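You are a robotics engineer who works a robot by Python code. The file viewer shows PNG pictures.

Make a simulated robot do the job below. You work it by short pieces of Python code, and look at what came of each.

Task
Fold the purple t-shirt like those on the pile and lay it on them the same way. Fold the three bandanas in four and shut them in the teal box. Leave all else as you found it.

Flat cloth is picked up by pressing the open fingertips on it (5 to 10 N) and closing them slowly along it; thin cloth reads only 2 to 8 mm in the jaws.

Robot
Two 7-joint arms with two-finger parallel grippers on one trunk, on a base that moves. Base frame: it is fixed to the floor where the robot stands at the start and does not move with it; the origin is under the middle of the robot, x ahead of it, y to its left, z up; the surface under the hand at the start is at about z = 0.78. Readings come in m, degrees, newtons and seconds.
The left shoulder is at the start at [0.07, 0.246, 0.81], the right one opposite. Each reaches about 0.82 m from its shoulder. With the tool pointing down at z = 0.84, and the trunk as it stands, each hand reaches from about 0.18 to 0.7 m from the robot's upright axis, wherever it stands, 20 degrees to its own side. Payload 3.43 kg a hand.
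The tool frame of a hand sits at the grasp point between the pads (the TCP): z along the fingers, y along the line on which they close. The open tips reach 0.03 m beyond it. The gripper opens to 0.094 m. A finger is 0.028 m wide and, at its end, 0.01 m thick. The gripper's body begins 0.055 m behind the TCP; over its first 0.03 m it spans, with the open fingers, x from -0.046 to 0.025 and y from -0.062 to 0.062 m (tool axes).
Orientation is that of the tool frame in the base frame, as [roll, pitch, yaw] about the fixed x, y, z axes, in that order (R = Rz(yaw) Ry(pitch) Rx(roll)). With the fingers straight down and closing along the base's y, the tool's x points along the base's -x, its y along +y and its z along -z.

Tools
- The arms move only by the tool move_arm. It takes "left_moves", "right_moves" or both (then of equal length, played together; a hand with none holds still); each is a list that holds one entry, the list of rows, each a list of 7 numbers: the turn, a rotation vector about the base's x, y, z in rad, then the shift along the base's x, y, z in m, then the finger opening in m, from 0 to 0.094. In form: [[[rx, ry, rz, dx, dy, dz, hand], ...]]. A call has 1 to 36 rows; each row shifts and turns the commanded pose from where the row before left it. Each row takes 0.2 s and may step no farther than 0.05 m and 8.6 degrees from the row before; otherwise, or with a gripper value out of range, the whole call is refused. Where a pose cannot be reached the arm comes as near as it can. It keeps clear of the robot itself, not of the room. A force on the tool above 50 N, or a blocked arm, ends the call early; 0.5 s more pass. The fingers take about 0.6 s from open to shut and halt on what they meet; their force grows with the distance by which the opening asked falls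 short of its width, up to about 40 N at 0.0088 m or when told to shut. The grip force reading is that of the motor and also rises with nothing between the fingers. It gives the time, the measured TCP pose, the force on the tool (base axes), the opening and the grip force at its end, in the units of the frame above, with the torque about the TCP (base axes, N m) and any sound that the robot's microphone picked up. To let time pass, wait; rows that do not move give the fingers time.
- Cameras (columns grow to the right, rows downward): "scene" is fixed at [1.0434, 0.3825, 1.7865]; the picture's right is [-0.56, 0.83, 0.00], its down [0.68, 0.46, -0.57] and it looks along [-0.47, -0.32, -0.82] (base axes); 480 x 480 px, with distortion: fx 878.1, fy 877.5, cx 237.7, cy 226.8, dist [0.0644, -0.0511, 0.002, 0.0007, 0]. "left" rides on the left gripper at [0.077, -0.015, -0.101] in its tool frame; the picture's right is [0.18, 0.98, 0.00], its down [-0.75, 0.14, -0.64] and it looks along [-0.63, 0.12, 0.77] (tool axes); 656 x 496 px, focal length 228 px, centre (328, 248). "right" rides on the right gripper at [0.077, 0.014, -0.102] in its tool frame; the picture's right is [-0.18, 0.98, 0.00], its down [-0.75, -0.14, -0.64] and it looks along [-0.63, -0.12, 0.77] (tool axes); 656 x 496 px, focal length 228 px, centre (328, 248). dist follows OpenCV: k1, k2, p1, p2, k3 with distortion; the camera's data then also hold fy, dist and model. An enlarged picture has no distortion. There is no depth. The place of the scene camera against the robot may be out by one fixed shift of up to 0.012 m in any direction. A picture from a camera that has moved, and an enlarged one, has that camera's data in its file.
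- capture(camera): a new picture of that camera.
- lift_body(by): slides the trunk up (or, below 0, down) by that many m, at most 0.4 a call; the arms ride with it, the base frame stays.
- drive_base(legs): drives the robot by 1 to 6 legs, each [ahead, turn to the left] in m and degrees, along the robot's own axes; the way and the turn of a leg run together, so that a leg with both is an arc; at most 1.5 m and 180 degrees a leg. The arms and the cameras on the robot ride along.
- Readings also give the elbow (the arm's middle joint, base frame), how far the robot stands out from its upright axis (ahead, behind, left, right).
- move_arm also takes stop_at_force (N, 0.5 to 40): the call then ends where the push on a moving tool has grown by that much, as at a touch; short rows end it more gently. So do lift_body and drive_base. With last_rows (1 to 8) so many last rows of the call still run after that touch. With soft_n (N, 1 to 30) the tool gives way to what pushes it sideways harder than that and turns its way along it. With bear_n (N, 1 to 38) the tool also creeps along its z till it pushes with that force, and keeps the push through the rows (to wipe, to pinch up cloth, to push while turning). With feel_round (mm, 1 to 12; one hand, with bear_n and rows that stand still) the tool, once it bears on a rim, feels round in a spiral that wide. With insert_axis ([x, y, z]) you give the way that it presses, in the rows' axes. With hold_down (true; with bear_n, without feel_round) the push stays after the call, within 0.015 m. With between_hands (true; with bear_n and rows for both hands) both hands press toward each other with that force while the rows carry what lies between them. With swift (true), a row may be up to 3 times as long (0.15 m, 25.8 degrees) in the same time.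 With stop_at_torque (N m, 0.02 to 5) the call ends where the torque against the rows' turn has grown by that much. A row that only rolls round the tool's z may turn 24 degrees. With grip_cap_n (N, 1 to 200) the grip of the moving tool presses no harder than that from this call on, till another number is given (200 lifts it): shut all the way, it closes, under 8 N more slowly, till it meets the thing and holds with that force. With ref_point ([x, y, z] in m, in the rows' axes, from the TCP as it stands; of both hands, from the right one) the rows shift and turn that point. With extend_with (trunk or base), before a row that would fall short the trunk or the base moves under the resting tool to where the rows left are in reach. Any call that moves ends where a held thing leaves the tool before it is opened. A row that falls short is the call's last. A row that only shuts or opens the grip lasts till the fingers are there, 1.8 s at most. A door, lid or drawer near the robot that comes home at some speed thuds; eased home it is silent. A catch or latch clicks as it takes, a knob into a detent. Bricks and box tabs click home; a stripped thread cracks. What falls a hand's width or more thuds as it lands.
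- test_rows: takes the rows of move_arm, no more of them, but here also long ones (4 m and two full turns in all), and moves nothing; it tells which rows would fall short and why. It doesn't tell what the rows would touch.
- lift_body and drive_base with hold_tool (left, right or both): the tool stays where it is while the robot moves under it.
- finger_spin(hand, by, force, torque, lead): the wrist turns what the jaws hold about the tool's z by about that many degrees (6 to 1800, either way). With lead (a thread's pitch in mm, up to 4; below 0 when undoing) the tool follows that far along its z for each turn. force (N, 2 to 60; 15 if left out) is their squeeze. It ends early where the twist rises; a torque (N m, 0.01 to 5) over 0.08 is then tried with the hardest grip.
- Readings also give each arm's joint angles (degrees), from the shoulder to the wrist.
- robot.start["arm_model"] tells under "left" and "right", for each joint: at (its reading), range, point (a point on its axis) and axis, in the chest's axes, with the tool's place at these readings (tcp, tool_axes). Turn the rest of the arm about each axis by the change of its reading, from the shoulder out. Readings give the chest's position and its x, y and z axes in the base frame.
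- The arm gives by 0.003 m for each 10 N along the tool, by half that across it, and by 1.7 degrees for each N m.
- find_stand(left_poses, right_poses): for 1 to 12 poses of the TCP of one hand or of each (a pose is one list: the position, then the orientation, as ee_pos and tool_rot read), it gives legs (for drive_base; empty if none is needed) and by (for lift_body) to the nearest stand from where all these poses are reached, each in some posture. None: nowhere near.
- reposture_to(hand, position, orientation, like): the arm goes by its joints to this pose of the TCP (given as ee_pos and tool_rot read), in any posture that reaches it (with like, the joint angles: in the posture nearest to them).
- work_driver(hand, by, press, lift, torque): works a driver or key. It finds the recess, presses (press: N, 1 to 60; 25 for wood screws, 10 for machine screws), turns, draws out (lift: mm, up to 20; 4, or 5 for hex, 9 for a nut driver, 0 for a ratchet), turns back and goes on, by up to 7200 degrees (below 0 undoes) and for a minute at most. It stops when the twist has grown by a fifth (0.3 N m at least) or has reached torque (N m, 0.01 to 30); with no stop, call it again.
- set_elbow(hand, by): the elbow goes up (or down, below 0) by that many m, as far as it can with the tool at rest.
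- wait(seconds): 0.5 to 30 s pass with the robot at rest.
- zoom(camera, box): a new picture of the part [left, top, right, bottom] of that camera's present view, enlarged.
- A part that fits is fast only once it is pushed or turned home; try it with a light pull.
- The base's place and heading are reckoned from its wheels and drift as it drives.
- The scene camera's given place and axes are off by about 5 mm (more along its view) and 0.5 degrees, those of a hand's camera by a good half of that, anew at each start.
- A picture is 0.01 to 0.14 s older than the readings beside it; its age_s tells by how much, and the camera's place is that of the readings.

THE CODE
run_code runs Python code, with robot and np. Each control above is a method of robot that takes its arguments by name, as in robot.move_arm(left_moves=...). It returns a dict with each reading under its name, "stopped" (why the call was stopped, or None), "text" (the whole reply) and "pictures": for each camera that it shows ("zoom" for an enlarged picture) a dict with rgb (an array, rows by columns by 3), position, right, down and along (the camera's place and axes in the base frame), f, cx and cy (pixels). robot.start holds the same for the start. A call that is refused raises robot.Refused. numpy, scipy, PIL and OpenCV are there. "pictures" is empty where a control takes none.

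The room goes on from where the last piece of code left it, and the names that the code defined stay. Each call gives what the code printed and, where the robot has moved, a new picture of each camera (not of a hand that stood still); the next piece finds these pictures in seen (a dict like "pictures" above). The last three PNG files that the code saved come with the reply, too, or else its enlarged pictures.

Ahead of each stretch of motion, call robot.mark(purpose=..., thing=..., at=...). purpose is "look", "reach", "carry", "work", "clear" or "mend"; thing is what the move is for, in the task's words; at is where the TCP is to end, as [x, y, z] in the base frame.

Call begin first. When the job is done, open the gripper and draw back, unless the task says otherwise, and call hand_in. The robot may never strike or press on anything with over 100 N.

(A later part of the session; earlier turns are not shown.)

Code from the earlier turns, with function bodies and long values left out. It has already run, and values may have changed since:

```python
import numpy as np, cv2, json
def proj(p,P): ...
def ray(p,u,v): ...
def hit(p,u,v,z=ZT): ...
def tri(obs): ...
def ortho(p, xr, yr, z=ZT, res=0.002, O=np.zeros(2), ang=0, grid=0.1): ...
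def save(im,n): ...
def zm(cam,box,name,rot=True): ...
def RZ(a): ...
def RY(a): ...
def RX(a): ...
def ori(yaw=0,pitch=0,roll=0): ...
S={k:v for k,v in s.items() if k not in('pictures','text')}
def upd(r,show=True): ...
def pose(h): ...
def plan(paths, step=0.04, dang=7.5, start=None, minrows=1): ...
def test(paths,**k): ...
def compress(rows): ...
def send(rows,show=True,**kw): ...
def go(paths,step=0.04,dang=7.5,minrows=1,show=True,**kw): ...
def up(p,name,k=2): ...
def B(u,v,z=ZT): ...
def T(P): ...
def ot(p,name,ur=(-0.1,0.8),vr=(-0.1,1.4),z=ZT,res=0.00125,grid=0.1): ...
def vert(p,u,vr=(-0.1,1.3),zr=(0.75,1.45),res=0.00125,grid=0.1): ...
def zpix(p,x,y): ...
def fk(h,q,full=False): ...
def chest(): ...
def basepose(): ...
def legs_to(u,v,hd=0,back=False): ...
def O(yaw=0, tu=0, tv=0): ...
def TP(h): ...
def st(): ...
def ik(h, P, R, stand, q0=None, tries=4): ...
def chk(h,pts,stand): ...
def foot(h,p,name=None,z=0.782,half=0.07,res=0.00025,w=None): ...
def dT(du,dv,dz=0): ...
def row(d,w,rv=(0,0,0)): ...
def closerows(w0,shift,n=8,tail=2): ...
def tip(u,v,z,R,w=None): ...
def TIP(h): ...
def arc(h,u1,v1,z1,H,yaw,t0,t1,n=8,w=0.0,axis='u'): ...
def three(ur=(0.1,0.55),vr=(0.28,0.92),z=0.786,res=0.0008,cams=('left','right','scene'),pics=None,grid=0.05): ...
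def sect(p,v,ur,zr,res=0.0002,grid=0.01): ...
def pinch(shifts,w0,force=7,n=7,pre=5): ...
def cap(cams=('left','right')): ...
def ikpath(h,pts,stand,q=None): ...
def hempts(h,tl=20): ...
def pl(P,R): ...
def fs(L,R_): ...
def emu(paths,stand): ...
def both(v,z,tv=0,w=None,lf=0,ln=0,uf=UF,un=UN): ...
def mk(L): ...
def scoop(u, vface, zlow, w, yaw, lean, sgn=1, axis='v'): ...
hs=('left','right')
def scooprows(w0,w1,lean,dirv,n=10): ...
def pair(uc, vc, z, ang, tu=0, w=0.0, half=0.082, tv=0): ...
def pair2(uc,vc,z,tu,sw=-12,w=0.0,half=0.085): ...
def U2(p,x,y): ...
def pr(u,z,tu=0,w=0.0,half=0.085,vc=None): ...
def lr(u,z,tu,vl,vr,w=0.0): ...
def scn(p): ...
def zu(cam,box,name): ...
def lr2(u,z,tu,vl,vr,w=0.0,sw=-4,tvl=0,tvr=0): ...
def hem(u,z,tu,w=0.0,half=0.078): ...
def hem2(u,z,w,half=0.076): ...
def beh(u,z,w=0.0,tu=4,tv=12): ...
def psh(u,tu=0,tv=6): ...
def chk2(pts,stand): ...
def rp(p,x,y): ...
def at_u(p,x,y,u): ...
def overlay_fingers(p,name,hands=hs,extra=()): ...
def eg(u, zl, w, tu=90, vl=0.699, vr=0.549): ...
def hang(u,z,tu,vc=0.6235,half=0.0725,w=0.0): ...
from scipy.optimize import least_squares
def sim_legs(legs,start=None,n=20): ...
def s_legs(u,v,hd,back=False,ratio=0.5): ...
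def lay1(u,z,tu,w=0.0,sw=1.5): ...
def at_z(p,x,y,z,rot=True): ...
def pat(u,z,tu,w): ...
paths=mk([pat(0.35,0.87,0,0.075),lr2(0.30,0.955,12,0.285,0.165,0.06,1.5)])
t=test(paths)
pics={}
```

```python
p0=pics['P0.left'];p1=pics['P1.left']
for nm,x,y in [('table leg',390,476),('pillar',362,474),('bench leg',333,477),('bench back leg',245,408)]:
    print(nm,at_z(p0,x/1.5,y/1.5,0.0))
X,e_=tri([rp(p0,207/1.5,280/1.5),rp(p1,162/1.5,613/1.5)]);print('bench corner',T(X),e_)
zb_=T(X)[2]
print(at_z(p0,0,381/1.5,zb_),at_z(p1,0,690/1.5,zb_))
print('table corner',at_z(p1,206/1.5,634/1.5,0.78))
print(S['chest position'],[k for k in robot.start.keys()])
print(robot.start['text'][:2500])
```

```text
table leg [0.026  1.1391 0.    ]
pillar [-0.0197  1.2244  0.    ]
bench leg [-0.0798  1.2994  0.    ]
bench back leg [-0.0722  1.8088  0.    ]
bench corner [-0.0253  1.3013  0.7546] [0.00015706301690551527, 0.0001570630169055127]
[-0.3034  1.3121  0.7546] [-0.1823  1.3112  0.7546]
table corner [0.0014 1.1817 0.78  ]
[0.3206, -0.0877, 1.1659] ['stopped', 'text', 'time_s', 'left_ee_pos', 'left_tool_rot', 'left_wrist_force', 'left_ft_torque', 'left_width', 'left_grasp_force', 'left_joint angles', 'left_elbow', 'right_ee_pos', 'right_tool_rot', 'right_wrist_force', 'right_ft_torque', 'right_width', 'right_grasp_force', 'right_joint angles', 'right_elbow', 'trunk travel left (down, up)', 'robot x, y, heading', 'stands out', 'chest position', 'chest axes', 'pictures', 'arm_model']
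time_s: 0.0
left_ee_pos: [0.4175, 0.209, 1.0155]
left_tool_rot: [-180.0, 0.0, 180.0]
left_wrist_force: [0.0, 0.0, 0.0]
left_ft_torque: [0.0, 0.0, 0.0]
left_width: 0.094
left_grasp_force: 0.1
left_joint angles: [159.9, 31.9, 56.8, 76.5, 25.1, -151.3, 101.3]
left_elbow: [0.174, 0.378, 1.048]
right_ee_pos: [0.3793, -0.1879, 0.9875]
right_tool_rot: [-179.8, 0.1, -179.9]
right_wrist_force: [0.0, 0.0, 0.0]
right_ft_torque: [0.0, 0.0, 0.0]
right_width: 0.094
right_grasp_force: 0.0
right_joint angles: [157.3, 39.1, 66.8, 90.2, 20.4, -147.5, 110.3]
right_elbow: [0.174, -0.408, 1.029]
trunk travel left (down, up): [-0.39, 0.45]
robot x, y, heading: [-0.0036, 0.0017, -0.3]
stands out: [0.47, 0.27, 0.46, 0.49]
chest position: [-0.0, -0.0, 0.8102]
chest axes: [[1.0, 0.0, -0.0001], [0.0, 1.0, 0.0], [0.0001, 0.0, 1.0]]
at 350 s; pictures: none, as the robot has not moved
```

```python
def elb(h,P,R,stand,q0=None):
    e,q=ik(h,P,R,stand,q0); _,_,js=fk(h,q,True); u,v,hd,cz=stand
    E=RZ(hd).apply(js[3])+np.array([u,v,cz]); return round(float(e),1),np.round(q),np.round(E,2),q
cz=1.165
stX=(-0.19,0.72,18,cz)
ql=[95,10,50,70,-60,-70,-10];qr=[95,10,50,70,-60,-70,-10]
for nm,l,r_ in [('rail',tip(0.435,1.145,1.215,O(-90,138)),tip(0.435,0.835,1.215,O(90,138))),
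   ('box1',tip(0.28,1.09,1.12,O(0,30)),tip(0.28,0.95,1.12,O(90,30))),
   ('box2',tip(0.52,1.09,1.06,O(0,40)),tip(0.52,0.95,1.06,O(90,40,10))),
   ('box3',tip(0.51,1.09,0.93,O(0,30)),tip(0.51,0.95,0.93,O(90,30,15))),
   ('box4',tip(0.365,1.09,0.80,O(0,0)),tip(0.365,0.95,0.80,O(90,0,10)))]:
    a=elb('left',l[0],l[1],stX,ql);b=elb('right',r_[0],r_[1],stX,qr);print(nm,a[:3],b[:3])
```

```text
rail (0.0, array([  50.,   33.,  135.,   76., -130.,   46., -116.]), array([-0.05,  1.17,  1.02])) (0.0, array([ 128.,  -19.,   18.,   91.,  -97., -144.,  119.]), array([0.14, 0.67, 1.31]))
box1 (0.0, array([132.,  56.,  65., 109., -59., -80.,  56.]), array([-0.13,  1.24,  1.28])) (0.0, array([131.,  -3.,  72.,  81., -46., -99.,  36.]), array([0.15, 0.62, 1.34]))
box2 (0.0, array([109.,  16.,  61.,  49., -55., -53.,  26.]), array([0.04, 1.11, 1.24])) (0.0, array([111.,  -5.,  59.,  47., -69., -69.,   6.]), array([0.2 , 0.64, 1.25]))
box3 (0.0, array([ 95.,  10.,  60.,  36., -51., -56.,  20.]), array([0.07, 1.09, 1.18])) (0.0, array([100.,  -4.,  54.,  46., -67., -55.,   1.]), array([0.21, 0.64, 1.2 ]))
box4 (0.0, array([ 93.,  13.,  48.,  48., -37., -74.,  28.]), array([0.06, 1.11, 1.16])) (0.0, array([ 86.,  -3.,  63.,  47., -50., -69.,  -7.]), array([0.21, 0.64, 1.13]))
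at 350 s; pictures: none, as the robot has not moved
```

```python
b0=basepose(); mid=tuple(sim_legs([[-0.42,-6]])[-1])
def s_legs(u,v,hd,back=False,ratio=0.5,start=None):
    u0,v0,h0=start or basepose(); D=np.hypot(u-u0,v-v0)*(-1 if back else 1)
    def f(x):
        e=sim_legs([[x[0]*ratio,x[1]],[x[0]*(1-ratio),hd-h0-x[1]]],(u0,v0,h0))[-1]; return [e[0]-u,e[1]-v]
    x=least_squares(f,[D,0.0],x_scale=[0.1,10]).x
    return [[float(x[0]*ratio),float(x[1])],[float(x[0]*(1-ratio)),float(hd-h0-x[1])]]
legs=[[-0.42,-6]]+s_legs(-0.235,0.685,20,ratio=0.25,start=mid); print(mid,legs)
tr=sim_legs(legs)
for u,v,h in tr[::5]:
    a=np.radians(h); print(np.round([u,v,h],2),'hands',np.round([u+0.42*np.cos(a),v+0.42*np.sin(a)],2))
```

```text
(np.float64(-0.5135879135301419), np.float64(0.4158389850149974), np.float64(-14.631314686431718)) [[-0.42, -6], [0.10332807204648638, 90.84261747670402], [0.30998421613945915, -56.2113027902723]]
[-0.1   0.33 -8.63] hands [0.31 0.27]
[ -0.21   0.35 -10.13] hands [0.21 0.27]
[ -0.31   0.37 -11.63] hands [0.1  0.28]
[ -0.41   0.39 -13.13] hands [-0.   0.3]
[ -0.51   0.42 -14.63] hands [-0.11  0.31]
[-0.49  0.41  8.08] hands [-0.07  0.47]
[-0.46  0.42 30.79] hands [-0.1   0.64]
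[-0.44  0.44 53.5 ] hands [-0.19  0.78]
[-0.43  0.46 76.21] hands [-0.33  0.87]
[-0.41  0.54 62.16] hands [-0.21  0.91]
[-0.36  0.6  48.11] hands [-0.08  0.91]
[-0.3   0.65 34.05] hands [0.04 0.89]
[-0.24  0.68 20.  ] hands [0.16 0.83]
at 350 s; pictures: none, as the robot has not moved
```

```python
robot.mark(purpose='reach',thing='teal box: tab of the lid',at=list(map(float,B(0.27,1.02,0.88))))
r=robot.drive_base(legs=legs); upd(r,True); print(basepose(),TIP('left'),TIP('right')); st()
P=cap(['right','left','scene'])
save(np.ascontiguousarray(P['left']['rgb'][::-1,::-1]),'l.png'); save(np.ascontiguousarray(P['right']['rgb'][::-1,::-1]),'r.png')
```

```text
t 359.6 stopped: None
  left [0.7252, 0.3021, 0.983] [168.2, -0.4, 99.8] F [-0.9, -1.2, -0.2] w 0.0597 g 0.1
  right [0.7445, 0.1827, 0.9839] [-168.3, 0.2, -80.1] F [-0.6, -0.5, -0.8] w 0.0599 g 0.0
(np.float64(-0.2412), np.float64(0.6807), np.float64(21.168685313568297)) [0.1314 0.8441 0.9536] [0.1934 0.7402 0.9545]
  left T [0.1263 0.8407 0.983 ] q [144.4, 2.8, 46.3, 117.7, -42.5, -51.8, 15.5] elbow [-0.0885  0.9963  1.39  ]
  right T [0.1883 0.7369 0.9839] q [131.4, 34.3, 50.5, 125.7, -62.0, -66.8, -1.8] elbow [0.1543 0.4149 1.319 ]
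at 360 s; pictures: scene, right, left, l.png, r.png
```

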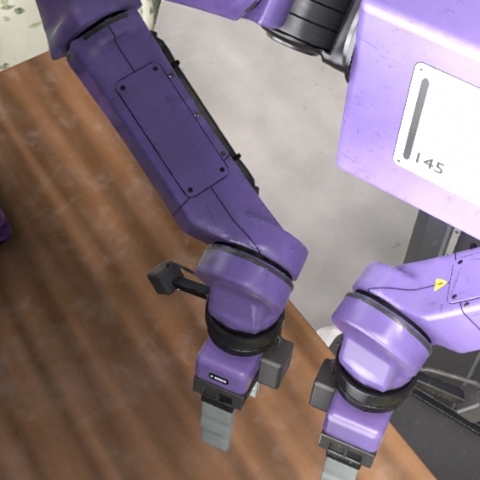

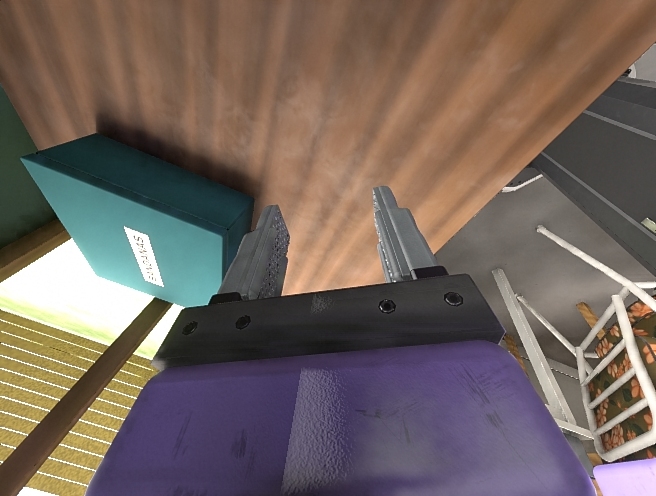

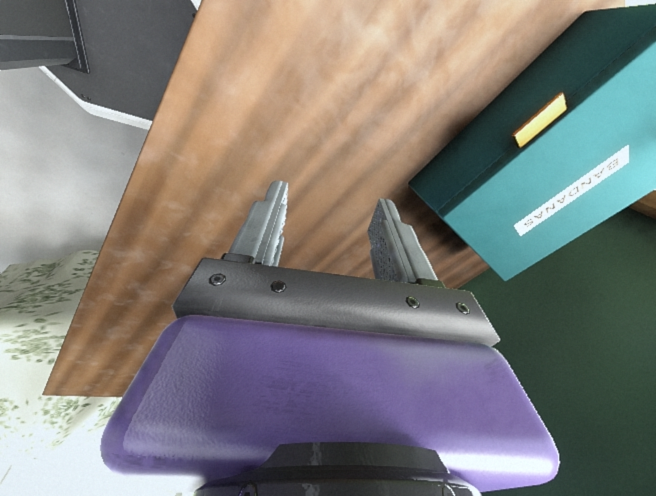

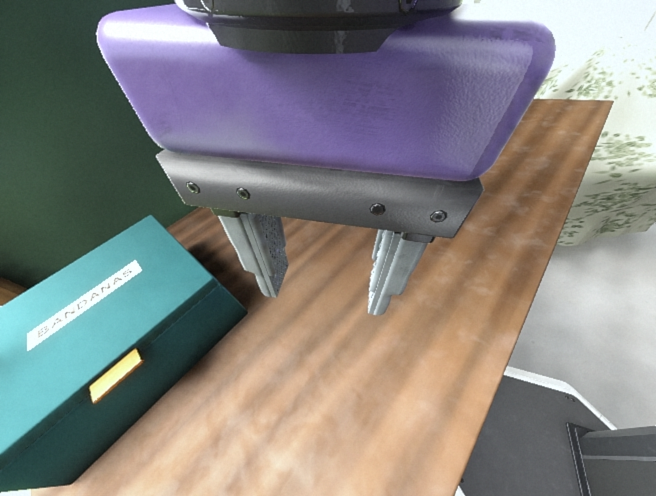

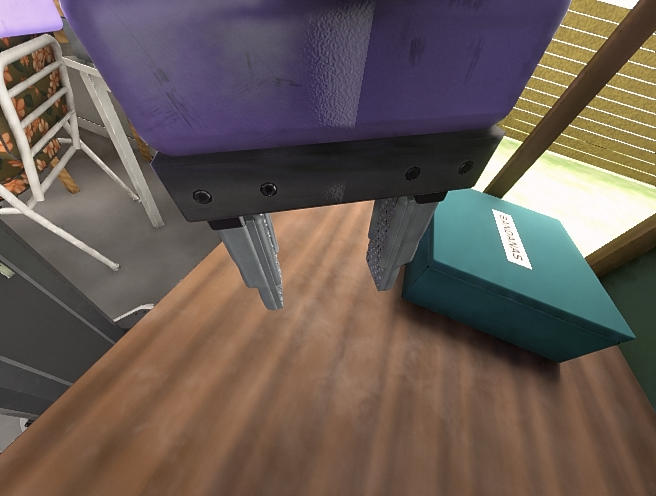

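```python
zl=zu('left',[0,200,280,496],'z1.png'); zr=zu('right',[390,170,656,380],'z2.png'); zt=zu('left',[70,335,170,415],'z3.png')
```

```text
at 360 s; pictures: z1.png, z2.png, z3.png
```

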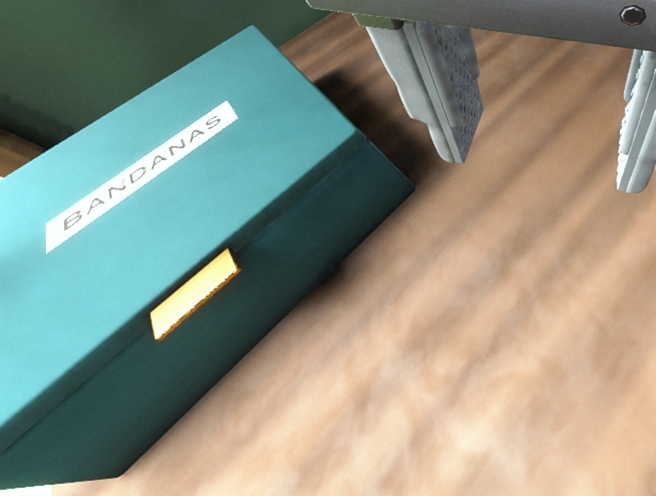

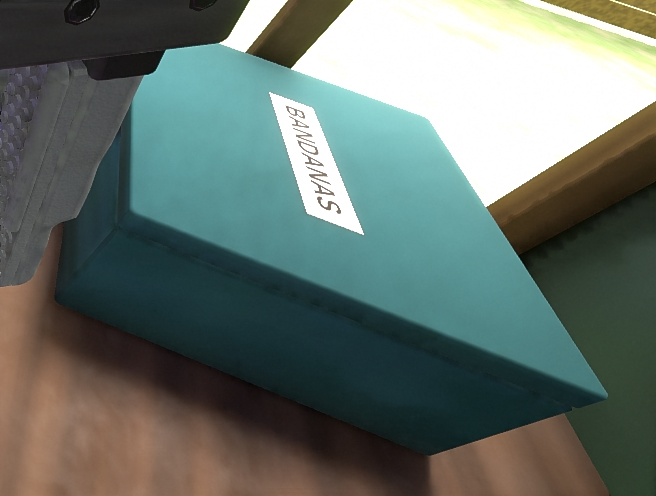

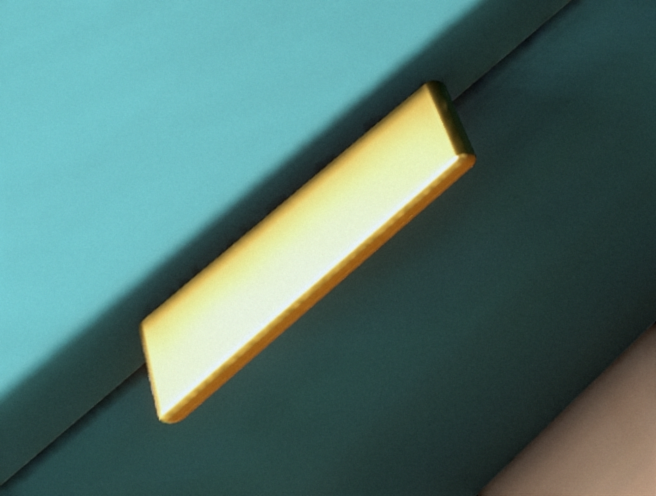

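```python
print('bottom FR',at_z(zl,415,187,0.78),at_z(zr,55,298,0.78),'FL',at_z(zl,120,477,0.78),'BR',at_z(zr,429,456,0.78))
for nm,l,r_ in [('top FR',(358,128),(130,210)),('top BR',(253,25),(608,397)),('label a',(238,118),(305,212)),('label b',(228,101),(364,235)),('label c',(47,253),(269,93)),('label d',(46,224),(311,107)),('seam FR',(368,140),(118,225))]:
    X,e_=tri([rp(zl,*l),rp(zr,*r_)]);print(nm,np.round(T(X),4),np.round(e_,4))
for z in (0.875,0.88): print(z,'top BL',at_z(zr,428,117,z),'FL',at_z(zr,219,43,z),'BR',at_z(zr,608,397,z),'FR',at_z(zr,130,210,z),at_z(zl,358,128,z))
for u in (0.30,0.305,0.31):
    print(u,'tab root',at_u(zt,428,82,u),at_u(zt,142,328,u),'seam',at_u(zt,572,0,u),at_u(zt,0,487,u))
for z in (0.868,0.872,0.876): print(z,'tab tip',at_z(zt,462,157,z),at_z(zt,163,418,z))
def at_v(p,x,y,v):
    _,a,b=rp(p,x,y); o=T(p['position']); d=T(p['position']+ray(p,a,b))-o; return o+d*(v-o[1])/d[1]
print('seam back',at_v(zr,573,409,0.893),at_v(zr,608,397,0.893))
```

```text
bottom FR [0.3076 0.8949 0.78  ] [0.3036 0.8994 0.78  ] FL [0.3009 1.1467 0.78  ] BR [0.5594 0.9017 0.78  ]
top FR [0.3006 0.8932 0.8826] [0.0003 0.0003]
top BR [0.554  0.8994 0.8804] [0.0019 0.0019]
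label a [0.4088 0.9541 0.8819] [0.0009 0.0009]
label b [0.4446 0.9548 0.8809] [0.0015 0.0015]
label c [0.4066 1.0888 0.8821] [0.0007 0.0007]
label d [0.4382 1.0886 0.8833] [0.0008 0.0008]
seam FR [0.3012 0.8945 0.8676] [0.0008 0.0008]
0.875 top BL [0.5631 1.1704 0.875 ] FL [0.3787 1.1644 0.875 ] BR [0.5675 0.9087 0.875 ] FR [0.3048 0.9028 0.875 ] [0.3094 0.8933 0.875 ]
0.88 top BL [0.5542 1.1578 0.88  ] FL [0.3743 1.152  0.88  ] BR [0.5585 0.9024 0.88  ] FR [0.3022 0.8967 0.88  ] [0.3032 0.8932 0.88  ]
0.3 tab root [0.3        0.99661979 0.87413299] [0.3        1.04437351 0.87253077] seam [0.3        0.97559735 0.86746426] [0.3        1.07101957 0.86610691]
0.305 tab root [0.305      0.99885937 0.86986562] [0.305      1.04759771 0.86823038] seam [0.305      0.97740348 0.8630594 ] [0.305      1.07479317 0.86167406]
0.31 tab root [0.31       1.00109896 0.86559826] [0.31       1.05082191 0.86392998] seam [0.31       0.97920961 0.85865454] [0.31       1.07856677 0.85724121]
0.868 tab tip [0.2868 0.9992 0.868 ] [0.2858 1.0473 0.868 ]
0.872 tab tip [0.2825 0.9971 0.872 ] [0.2815 1.0443 0.872 ]
0.876 tab tip [0.2781 0.9951 0.876 ] [0.2772 1.0413 0.876 ]
seam back [0.545572 0.893    0.871578] [0.54491743 0.893      0.88755316]
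at 360 s; pictures: none, as the robot has not moved
```

```python
BOX=dict(u0=0.301,u1=0.556,v0=0.895,v1=1.15,top=0.881,seam=0.867,tabv=1.0205)
def rl(u,z,tu,vl,vr,w,swl=0,swr=0): return tip(u,vl,z,RZ(swl)*O(-90,tu),w),tip(u,vr,z,RZ(swr)*O(90,tu),w)
for tu in (125,138):
  for swl in (0,15):
    paths=mk([rl(0.26,1.0,60,0.98,0.79,0.06,20,15),rl(0.33,1.08,100,1.08,0.83,0.06,swl,5),rl(0.37,1.14,tu,1.125,0.84,0.06,swl),rl(0.44,1.22,tu,1.125,0.84,0.06,swl)])
    print(tu,swl);test(paths)
```

```text
125 0
every row is in reach
125 15
every row is in reach
138 0
left hand would fall short: row 11 (row 11: joint 5 at its end (1 is at the shoulder); short by 0.021 m and 6.0 degrees; another posture of the arm reaches the last pose; with extend_with the robot looks for a place from which the rows are in reach)
138 15
every row is in reach
at 360 s; pictures: scene
```

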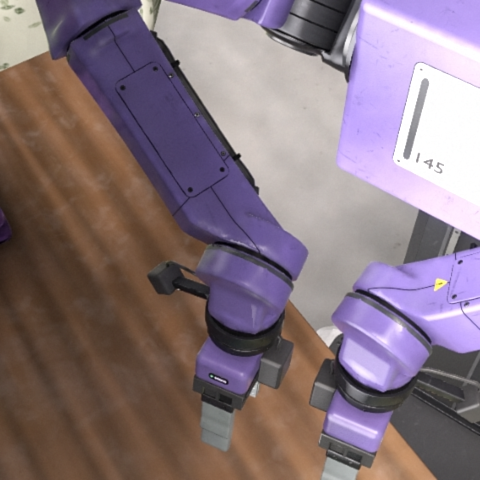

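```python
robot.mark(purpose='reach',thing='red bandana: lower corners',at=list(map(float,B(0.42,0.985,1.19))))
paths=mk([rl(0.25,0.99,55,0.96,0.78,0.06,22,18),rl(0.335,1.075,100,1.07,0.83,0.06,20,6)])
t=test(paths)
if 'every row' in t['text']:
    go(paths); st()
    P=cap(['right','left'])
    save(np.ascontiguousarray(P['left']['rgb'][::-1,::-1]),'l.png'); save(np.ascontiguousarray(P['right']['rgb'][::-1,::-1]),'r.png')
    save(np.vstack([vert(P[c],0.43,(0.72,1.25),(1.1,1.42),0.0007,0.05) for c in hs]),'o1.png')
```

```text
every row is in reach
t 363.7 stopped: None
  left [0.9736, 0.4393, 1.0703] [80.0, -0.2, 88.1] F [-2.8, -4.4, 3.3] w 0.0597 g 0.1
  right [0.8863, 0.2237, 1.0703] [-80.0, -0.1, -105.7] F [-2.9, -1.8, -1.6] w 0.0599 g 0.1
  | left joints allow a turn about the tool's z of: [40.0, -90.0]
  | right joints allow a turn about the tool's z of: [120.0, -90.0]
  left T [0.3065 1.06   1.0703] q [129.8, -0.9, 13.4, 107.3, -146.1, -93.4, 105.6] elbow [-0.0356  1.012   1.329 ]
  right T [0.3049 0.8274 1.0703] q [127.5, -9.7, 34.9, 109.6, -102.0, -121.9, 102.0] elbow [0.113  0.6245 1.318 ]
at 364 s; pictures: scene, right, left, l.png, r.png, o1.png
```

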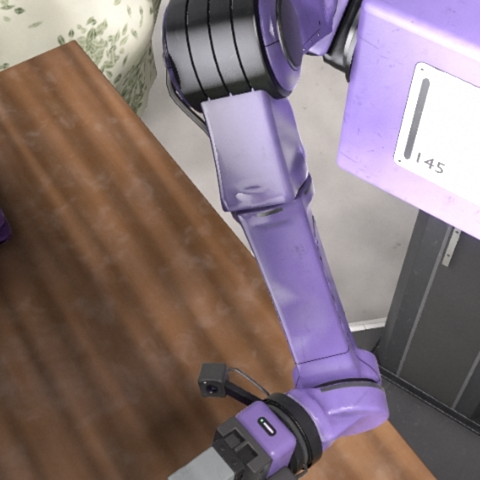

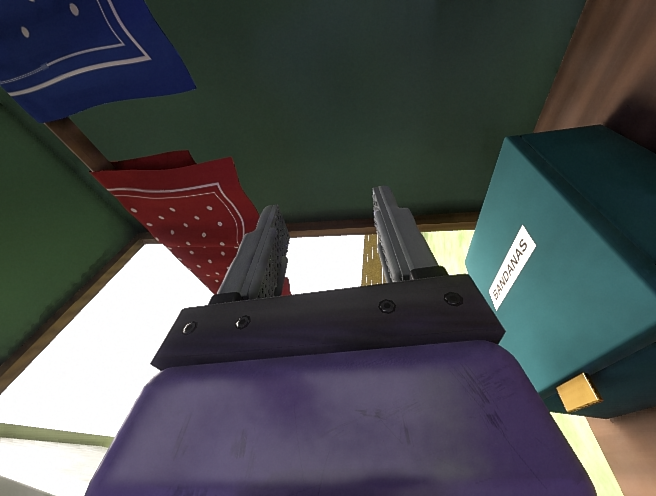

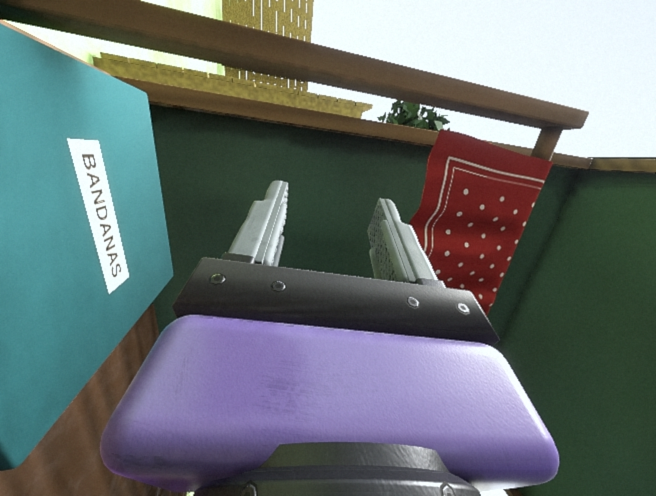

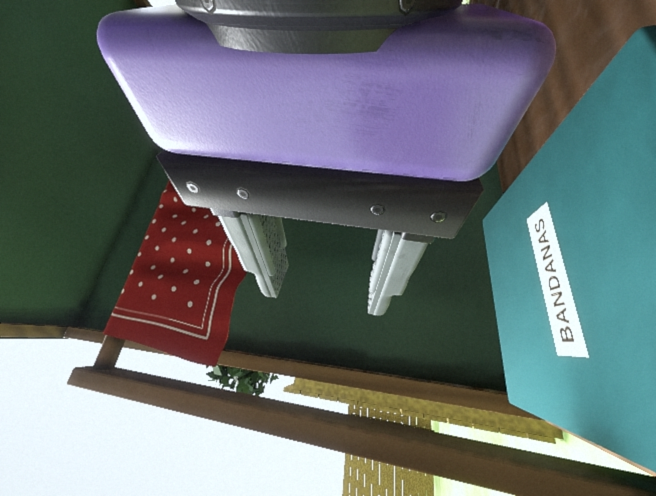

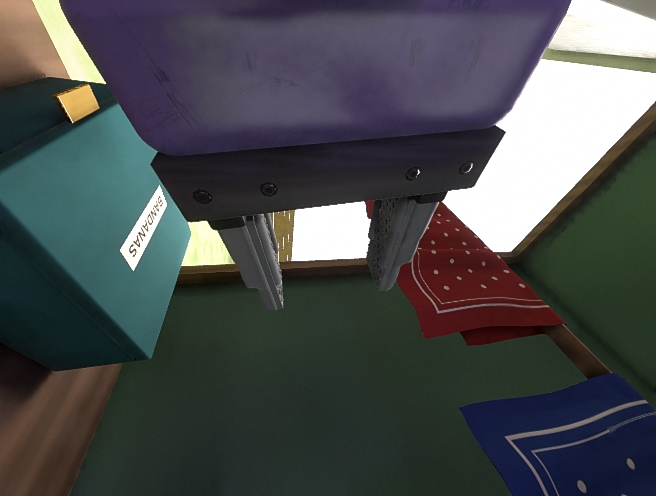

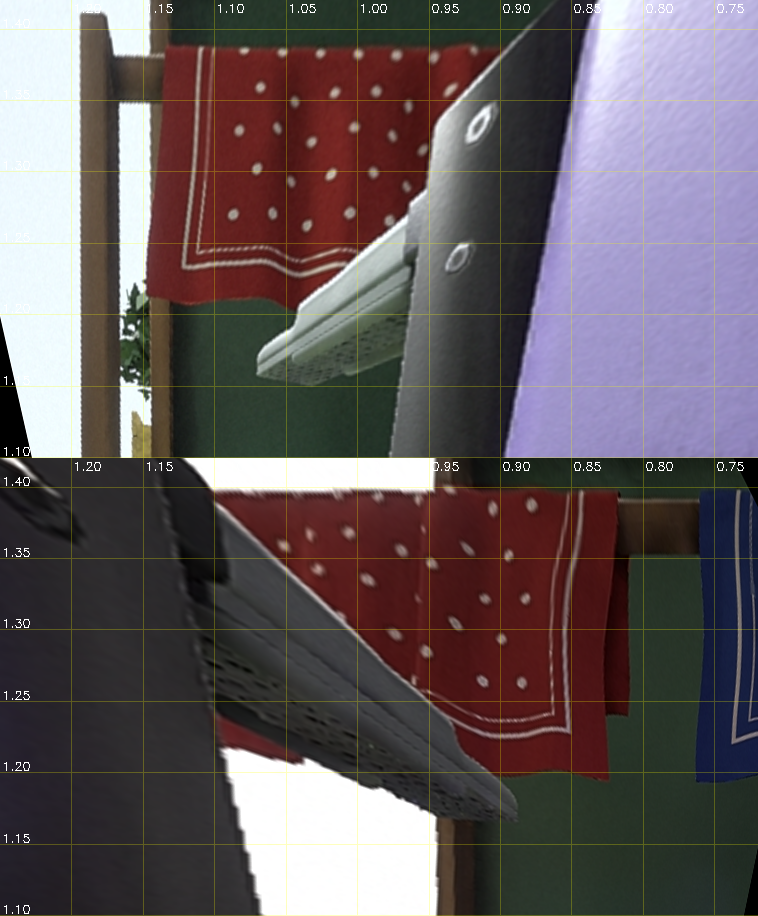

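```python
zl=zu('left',[170,290,290,380],'z1.png'); zr=zu('right',[380,250,500,360],'z2.png')
im=np.ascontiguousarray(pics['P1.left']['rgb'][::-1,::-1])[200:290,270:410]; save(cv2.resize(im,None,fx=5,fy=5,interpolation=cv2.INTER_CUBIC),'z3.png')
```

```text
at 364 s; pictures: z1.png, z2.png, z3.png
```

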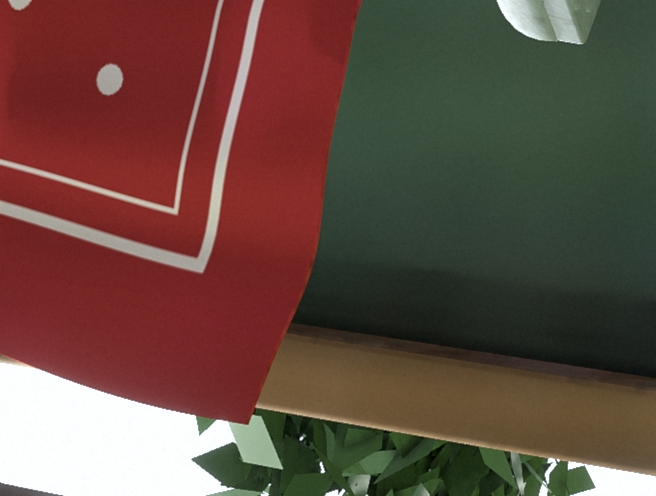

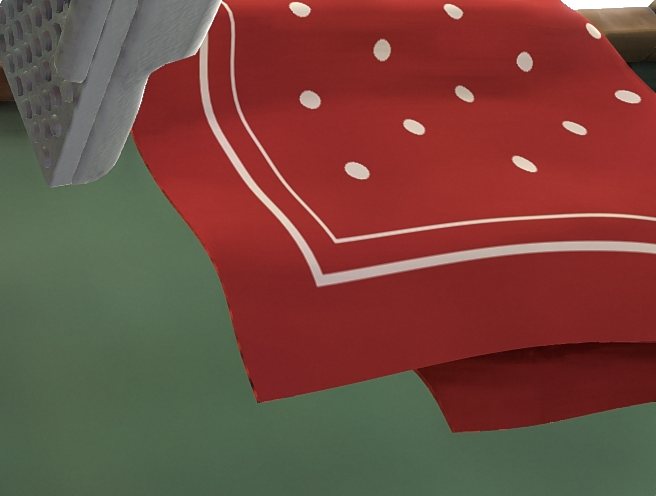

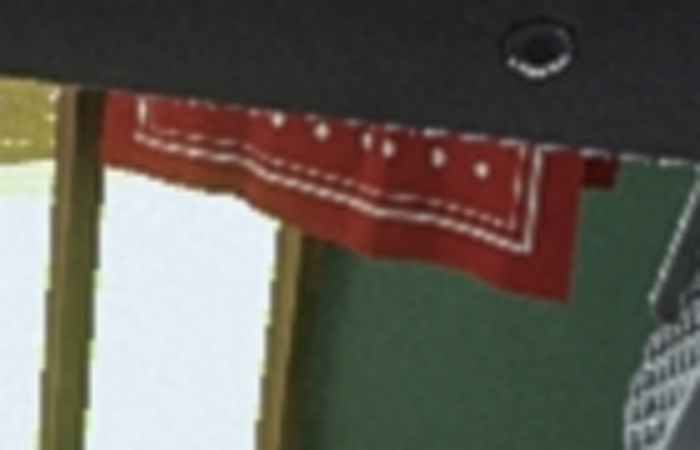

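```python
def p1px(x,y): return rp(p1,270+(x+0.5)/5-0.5,200+(y+0.5)/5-0.5)
for nm,a,b in [('R corner',rp(zr,258,402),p1px(570,303)),('R line',rp(zr,319,285),p1px(529,250)),('L line',rp(zl,204,271),p1px(137,137)),('R back',rp(zr,453,433),p1px(614,189))]:
    X,e_=tri([a,b]);print(nm,np.round(T(X),4),np.round(e_,4))
for u in (0.41,0.42,0.43,0.44): print(u,at_u(zl,249,423,u),at_u(zr,258,402,u))
```

```text
R corner [0.4274 0.8211 1.1916] [0.0021 0.0021]
R line [0.4169 0.8429 1.216 ] [0.0017 0.0017]
L line [0.4248 1.1216 1.2284] [0.0004 0.0004]
R back [0.4436 0.8135 1.2516] [0.0017 0.0017]
0.41 [0.41       1.14392657 1.19900174] [0.41       0.81659605 1.1794385 ]
0.42 [0.42       1.14591507 1.20622958] [0.42       0.82047759 1.18671041]
0.43 [0.43       1.14790357 1.21345743] [0.43       0.82435914 1.19398231]
0.44 [0.44       1.14989208 1.22068528] [0.44       0.82824068 1.20125421]
at 364 s; pictures: none, as the robot has not moved
```

```python
def rail(cl,cr,du,dz,tu,w,swl=15,swr=0):
    return tip(cl[0]+du,cl[1],cl[2]+dz,RZ(swl)*O(-90,tu),w),tip(cr[0]+du,cr[1],cr[2]+dz,RZ(swr)*O(90,tu),w)
cl=(0.419,1.130,1.204);cr=(0.421,0.838,1.191)
paths=mk([rail((cl[0],1.118,cl[2]),cr,-0.02,-0.06,128,0.06,17,2),rail(cl,cr,0,-0.015,138,0.06),rail(cl,cr,0,0.024,138,0.06)])
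t=test(paths,step=0.025)
if 'every row' in t['text']:
    go(paths,step=0.025); st()
    P=cap(['right','left'])
    zl=zu('left',[200,200,460,400],'z1.png'); zr=zu('right',[200,200,460,400],'z2.png')
```

```text
every row is in reach
t 365.9 stopped: None
  left [1.084, 0.4649, 1.2053] [42.2, 0.2, 83.2] F [-3.2, -5.3, 3.3] w 0.0597 g 0.1
  right [0.9796, 0.1981, 1.1918] [-42.1, 0.0, -111.6] F [-4.0, -1.0, 0.1] w 0.0599 g 0.1
  | left joints allow a turn about the tool's z of: [150.0, -50.0]
  | right joints allow a turn about the tool's z of: [100.0, -70.0]
  left T [0.3996 1.1245 1.2053] q [112.0, -7.1, -1.7, 59.8, -144.6, -103.4, 125.4] elbow [0.0077 1.0033 1.247 ]
  right T [0.4011 0.838  1.1918] q [119.7, -13.6, 19.8, 78.3, -109.9, -136.3, 106.4] elbow [0.1253 0.6423 1.28  ]
at 366 s; pictures: scene, right, left, z1.png, z2.png
```

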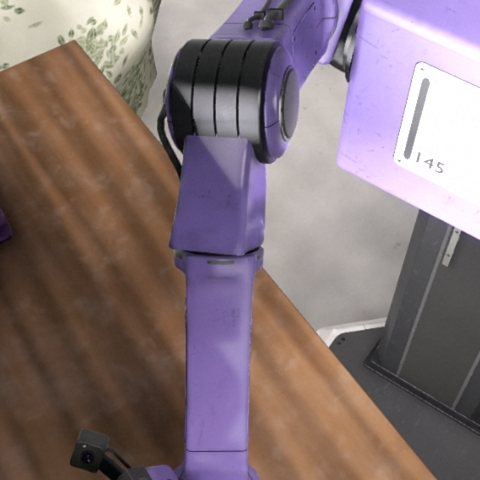

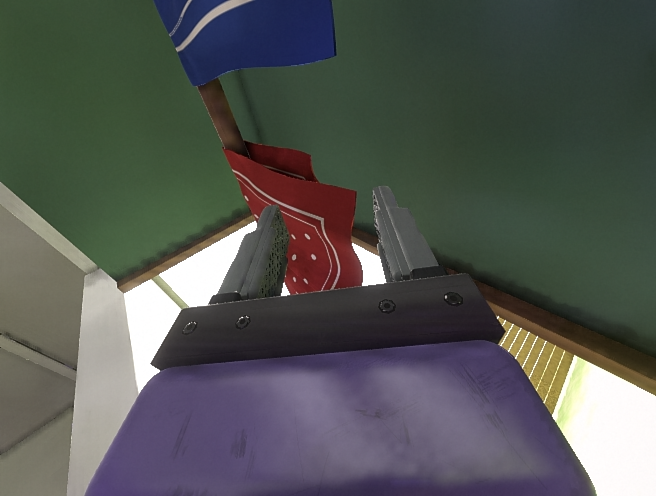

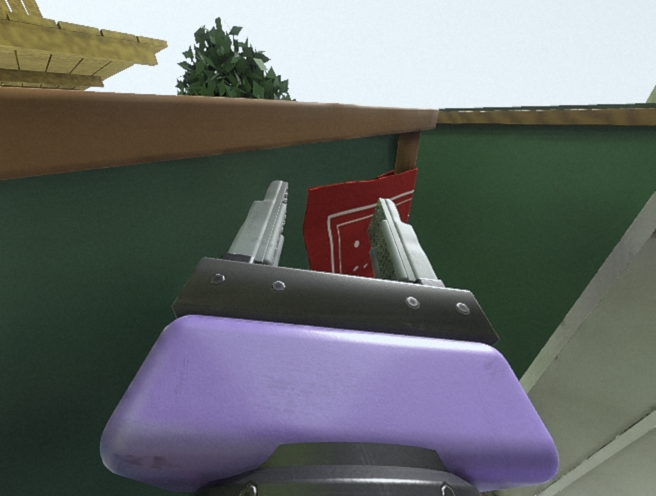

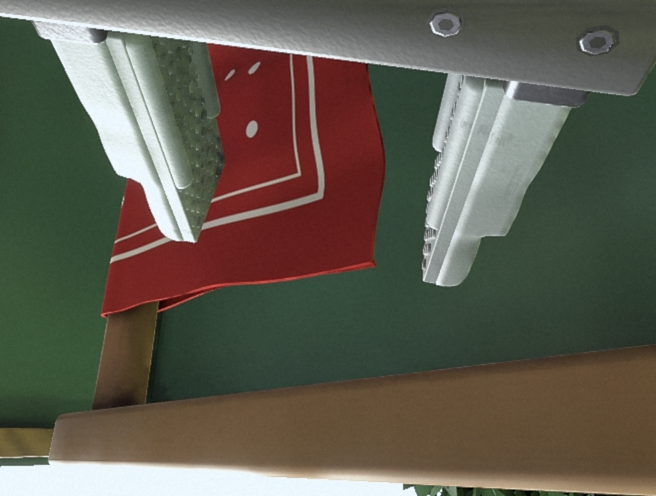

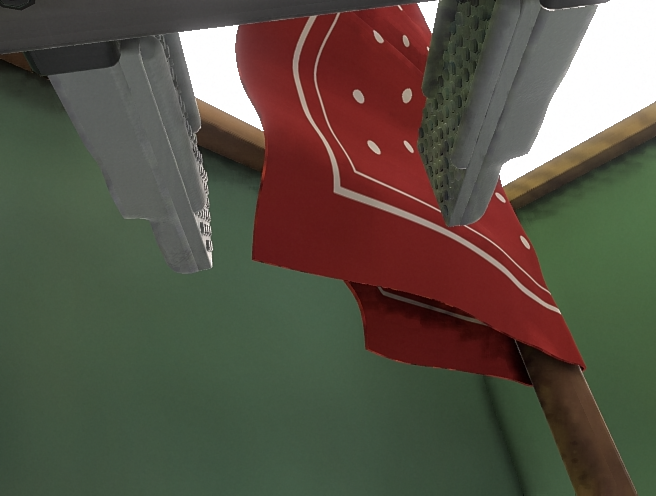

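```python
Pn=P
zl0=None
def intool(h,X):
    Pp,R=pose(h); return R.inv().apply(X-Pp)
# rays of the previous views, rebuilt from their printed hits
def ray_T(a,b): return B(*a),B(*b)-B(*a)
def tri2(p,x,y,line):
    _,a,b=rp(p,x,y); d1=ray(p,a,b);o1=p['position'];o2,d2=line;d2=d2/np.linalg.norm(d2)
    M1=np.eye(3)-np.outer(d1,d1);M2=np.eye(3)-np.outer(d2,d2);X=np.linalg.solve(M1+M2,M1@o1+M2@o2);return X,np.linalg.norm(M1@(X-o1))
XL,e1=tri2(zl,374,265,ray_T((0.41,1.14392657,1.19900174),(0.44,1.14989208,1.22068528)))
XR,e2=tri2(zr,253,260,ray_T((0.41,0.81659605,1.1794385),(0.44,0.82824068,1.20125421)))
print(T(XL),e1,intool('left',XL));print(T(XR),e2,intool('right',XR))
```

```text
[0.4235 1.1475 1.2113] 0.0021333806940405315 [ 0.01603976 -0.0174241   0.02397539]
[0.4299 0.824  1.1944] 0.0005607447993500941 [0.01404556 0.01959559 0.02123516]
at 366 s; pictures: none, as the robot has not moved
```

```python
cl=(0.4225,1.131,1.210);cr=(0.425,0.839,1.193)
go(mk([rail(cl,cr,0,0.024,138,0.04),rail(cl,cr,0,0.024,138,0.0)]),minrows=6,show=False)
r=send({h:[row([0,0,0],0.0)]*2 for h in hs})
P=cap(['right','left'])
zl=zu('left',[250,230,400,344],'z1.png'); zr=zu('right',[260,230,410,344],'z2.png')
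paths=mk([rl(0.37,1.235,122,1.13,0.836,0,16,2),rl(0.29,1.25,95,1.125,0.828,0,18,4),rl(0.21,1.255,70,1.115,0.815,0,20,5)])
t=test(paths,step=0.03)
```

```text
t 368.6 stopped: None
  left [1.0873, 0.4657, 1.2115] [41.8, -0.1, 83.3] F [-3.8, -5.3, 3.2] w 0.0019 g 40.1
  right [0.9835, 0.197, 1.1948] [-42.1, 0.0, -111.7] F [-4.4, -1.3, 0.1] w 0.0019 g 40.3
  | left joints allow a turn about the tool's z of: [160.0, -50.0]
  | right joints allow a turn about the tool's z of: [100.0, -60.0]
left hand would fall short: row 6 (row 6: joint 5 at its end (1 is at the shoulder); short by 0.004 m and 1.0 degrees; another posture of the arm reaches the last pose; with extend_with the robot looks for a place from which the rows are in reach)
at 369 s; pictures: scene, right, left, z1.png, z2.png
```

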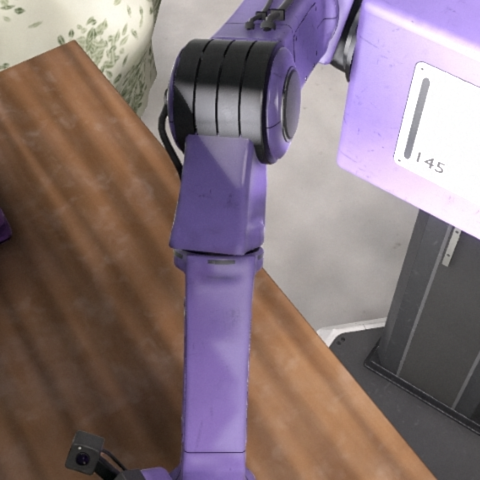

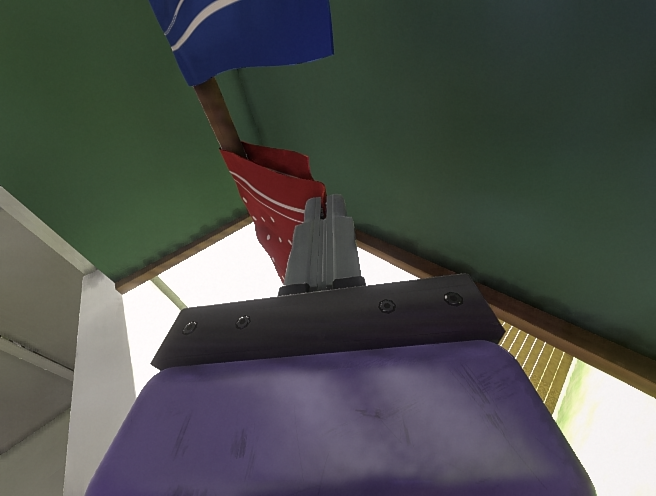

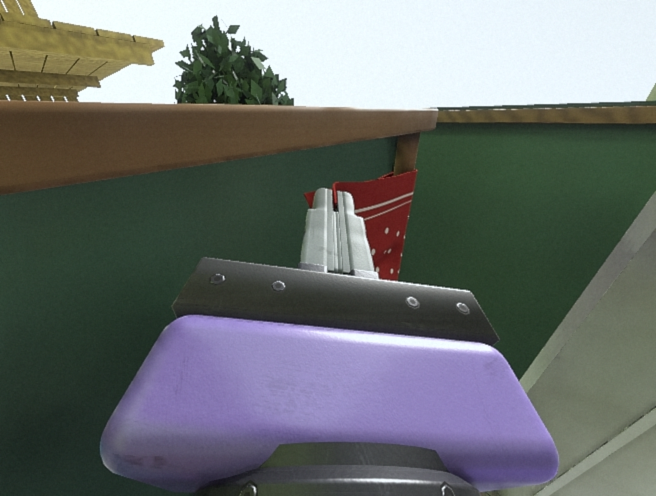

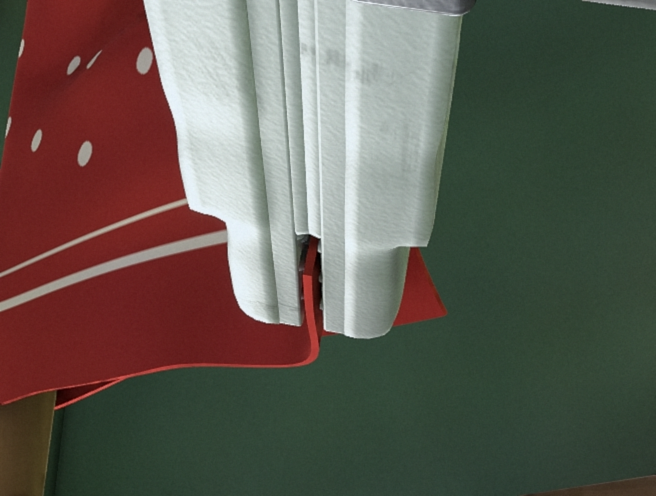

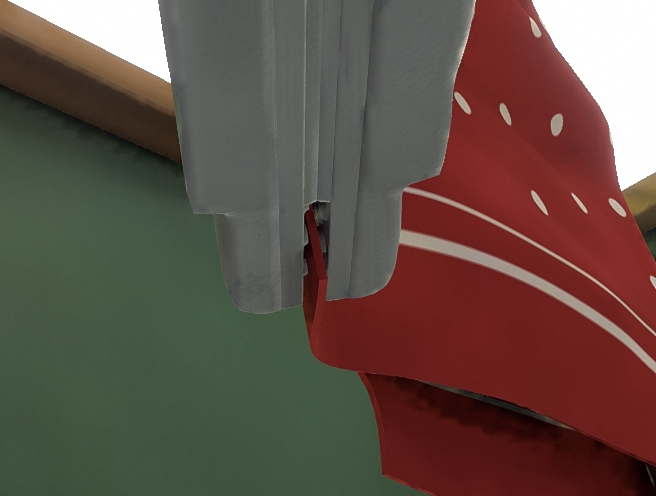

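```python
for sw in ((20,26,28),(24,32,34),(26,36,40)):
    paths=mk([rl(0.37,1.235,122,1.13,0.836,0,sw[0],2),rl(0.29,1.25,95,1.125,0.828,0,sw[1],6),rl(0.21,1.255,70,1.115,0.815,0,sw[2],10)])
    t=test(paths,step=0.03)
    if 'every row' in t['text']: break
if 'every row' in t['text']:
    robot.mark(purpose='carry',thing='red bandana: off the rail to the table',at=list(map(float,B(0.31,0.655,1.12))))
    go(paths,step=0.03); st()
    P=cap(['right','left','scene'])
```

```text
every row is in reach
t 372.5 stopped: None
  left [0.8757, 0.5227, 1.2657] [109.8, -0.2, 96.5] F [-2.1, -3.4, 1.5] w 0.0019 g 39.9
  right [0.7657, 0.2538, 1.266] [-109.5, 0.1, -101.9] F [-1.4, -1.6, -2.5] w 0.0019 g 39.8
  | left joints allow a turn about the tool's z of: [180.0, -160.0]
  | right joints allow a turn about the tool's z of: [120.0, -240.0]
  left T [0.1847 1.1013 1.2657] q [169.7, 47.5, 33.9, 124.7, -100.8, -62.8, 14.2] elbow [-0.2804  1.1461  1.366 ]
  right T [0.1818 0.8108 1.266 ] q [154.6, 19.0, 71.2, 122.0, -70.2, -103.9, 52.0] elbow [0.0599 0.4602 1.417 ]
at 375 s; pictures: scene, right, left
```

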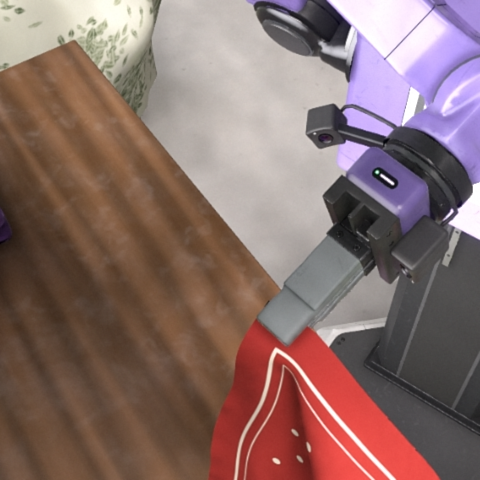

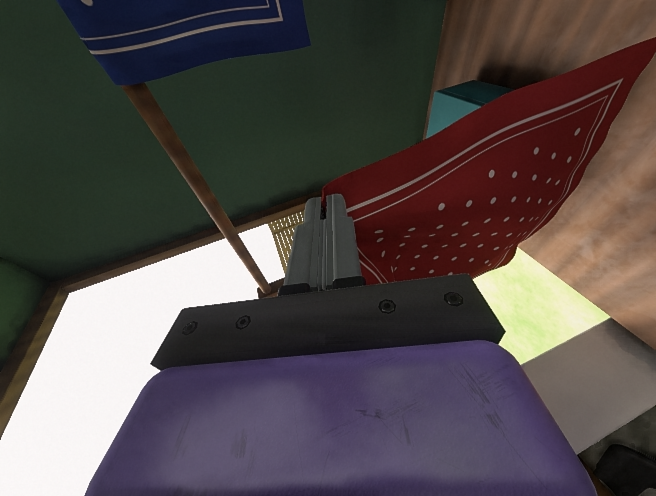

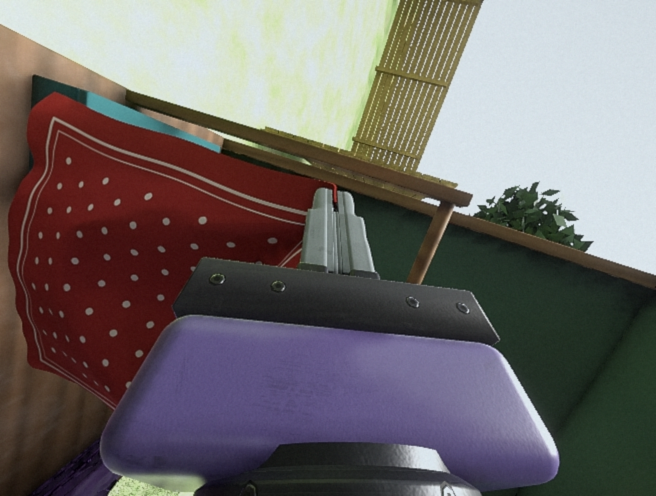

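```python
r=robot.drive_base(legs=[[0,-21]]); upd(r,False); print(basepose(),TIP('left'),TIP('right'))
VC=0.655
def bp(u,z,tu,half=0.152,w=0.0,vc=None):
    vc=VC if vc is None else vc; return rl(u,z,tu,vc+half,vc-half,w)
paths=mk([bp(0.325,1.135,45)])
t=test(paths)
if 'every row' in t['text']:
    go(paths); st()
    P=cap(['right','left','scene'])
    save(np.hstack([vert(P[c],0.325,(0.42,0.9),(0.76,1.2),0.001,0.05) for c in hs]),'o1.png')
```

```text
(np.float64(-0.2404), np.float64(0.6819), np.float64(0.26868531356829806)) [0.3352 0.9254 1.256 ] [0.2279 0.6457 1.2555]
every row is in reach
t 383.0 stopped: None
  left [0.8781, 0.2051, 1.1567] [134.8, 0.2, 68.5] F [-2.2, -1.6, 1.6] w 0.0019 g 40.1
  right [0.765, -0.0769, 1.1563] [-134.9, 0.0, -111.6] F [-1.1, -0.9, -2.8] w 0.0019 g 40.0
  | left joints allow a turn about the tool's z of: [180.0, -180.0]
  | right joints allow a turn about the tool's z of: [170.0, -170.0]
  left T [0.3042 0.8071 1.1567] q [145.3, 35.7, 52.7, 116.0, -78.0, -68.1, 8.1] elbow [-0.0156  1.078   1.36  ]
  right T [0.3032 0.5032 1.1563] q [133.7, 52.6, 64.7, 119.9, -81.9, -80.3, 3.6] elbow [-0.0157  0.2225  1.293 ]
at 384 s; pictures: scene, right, left, o1.png
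```

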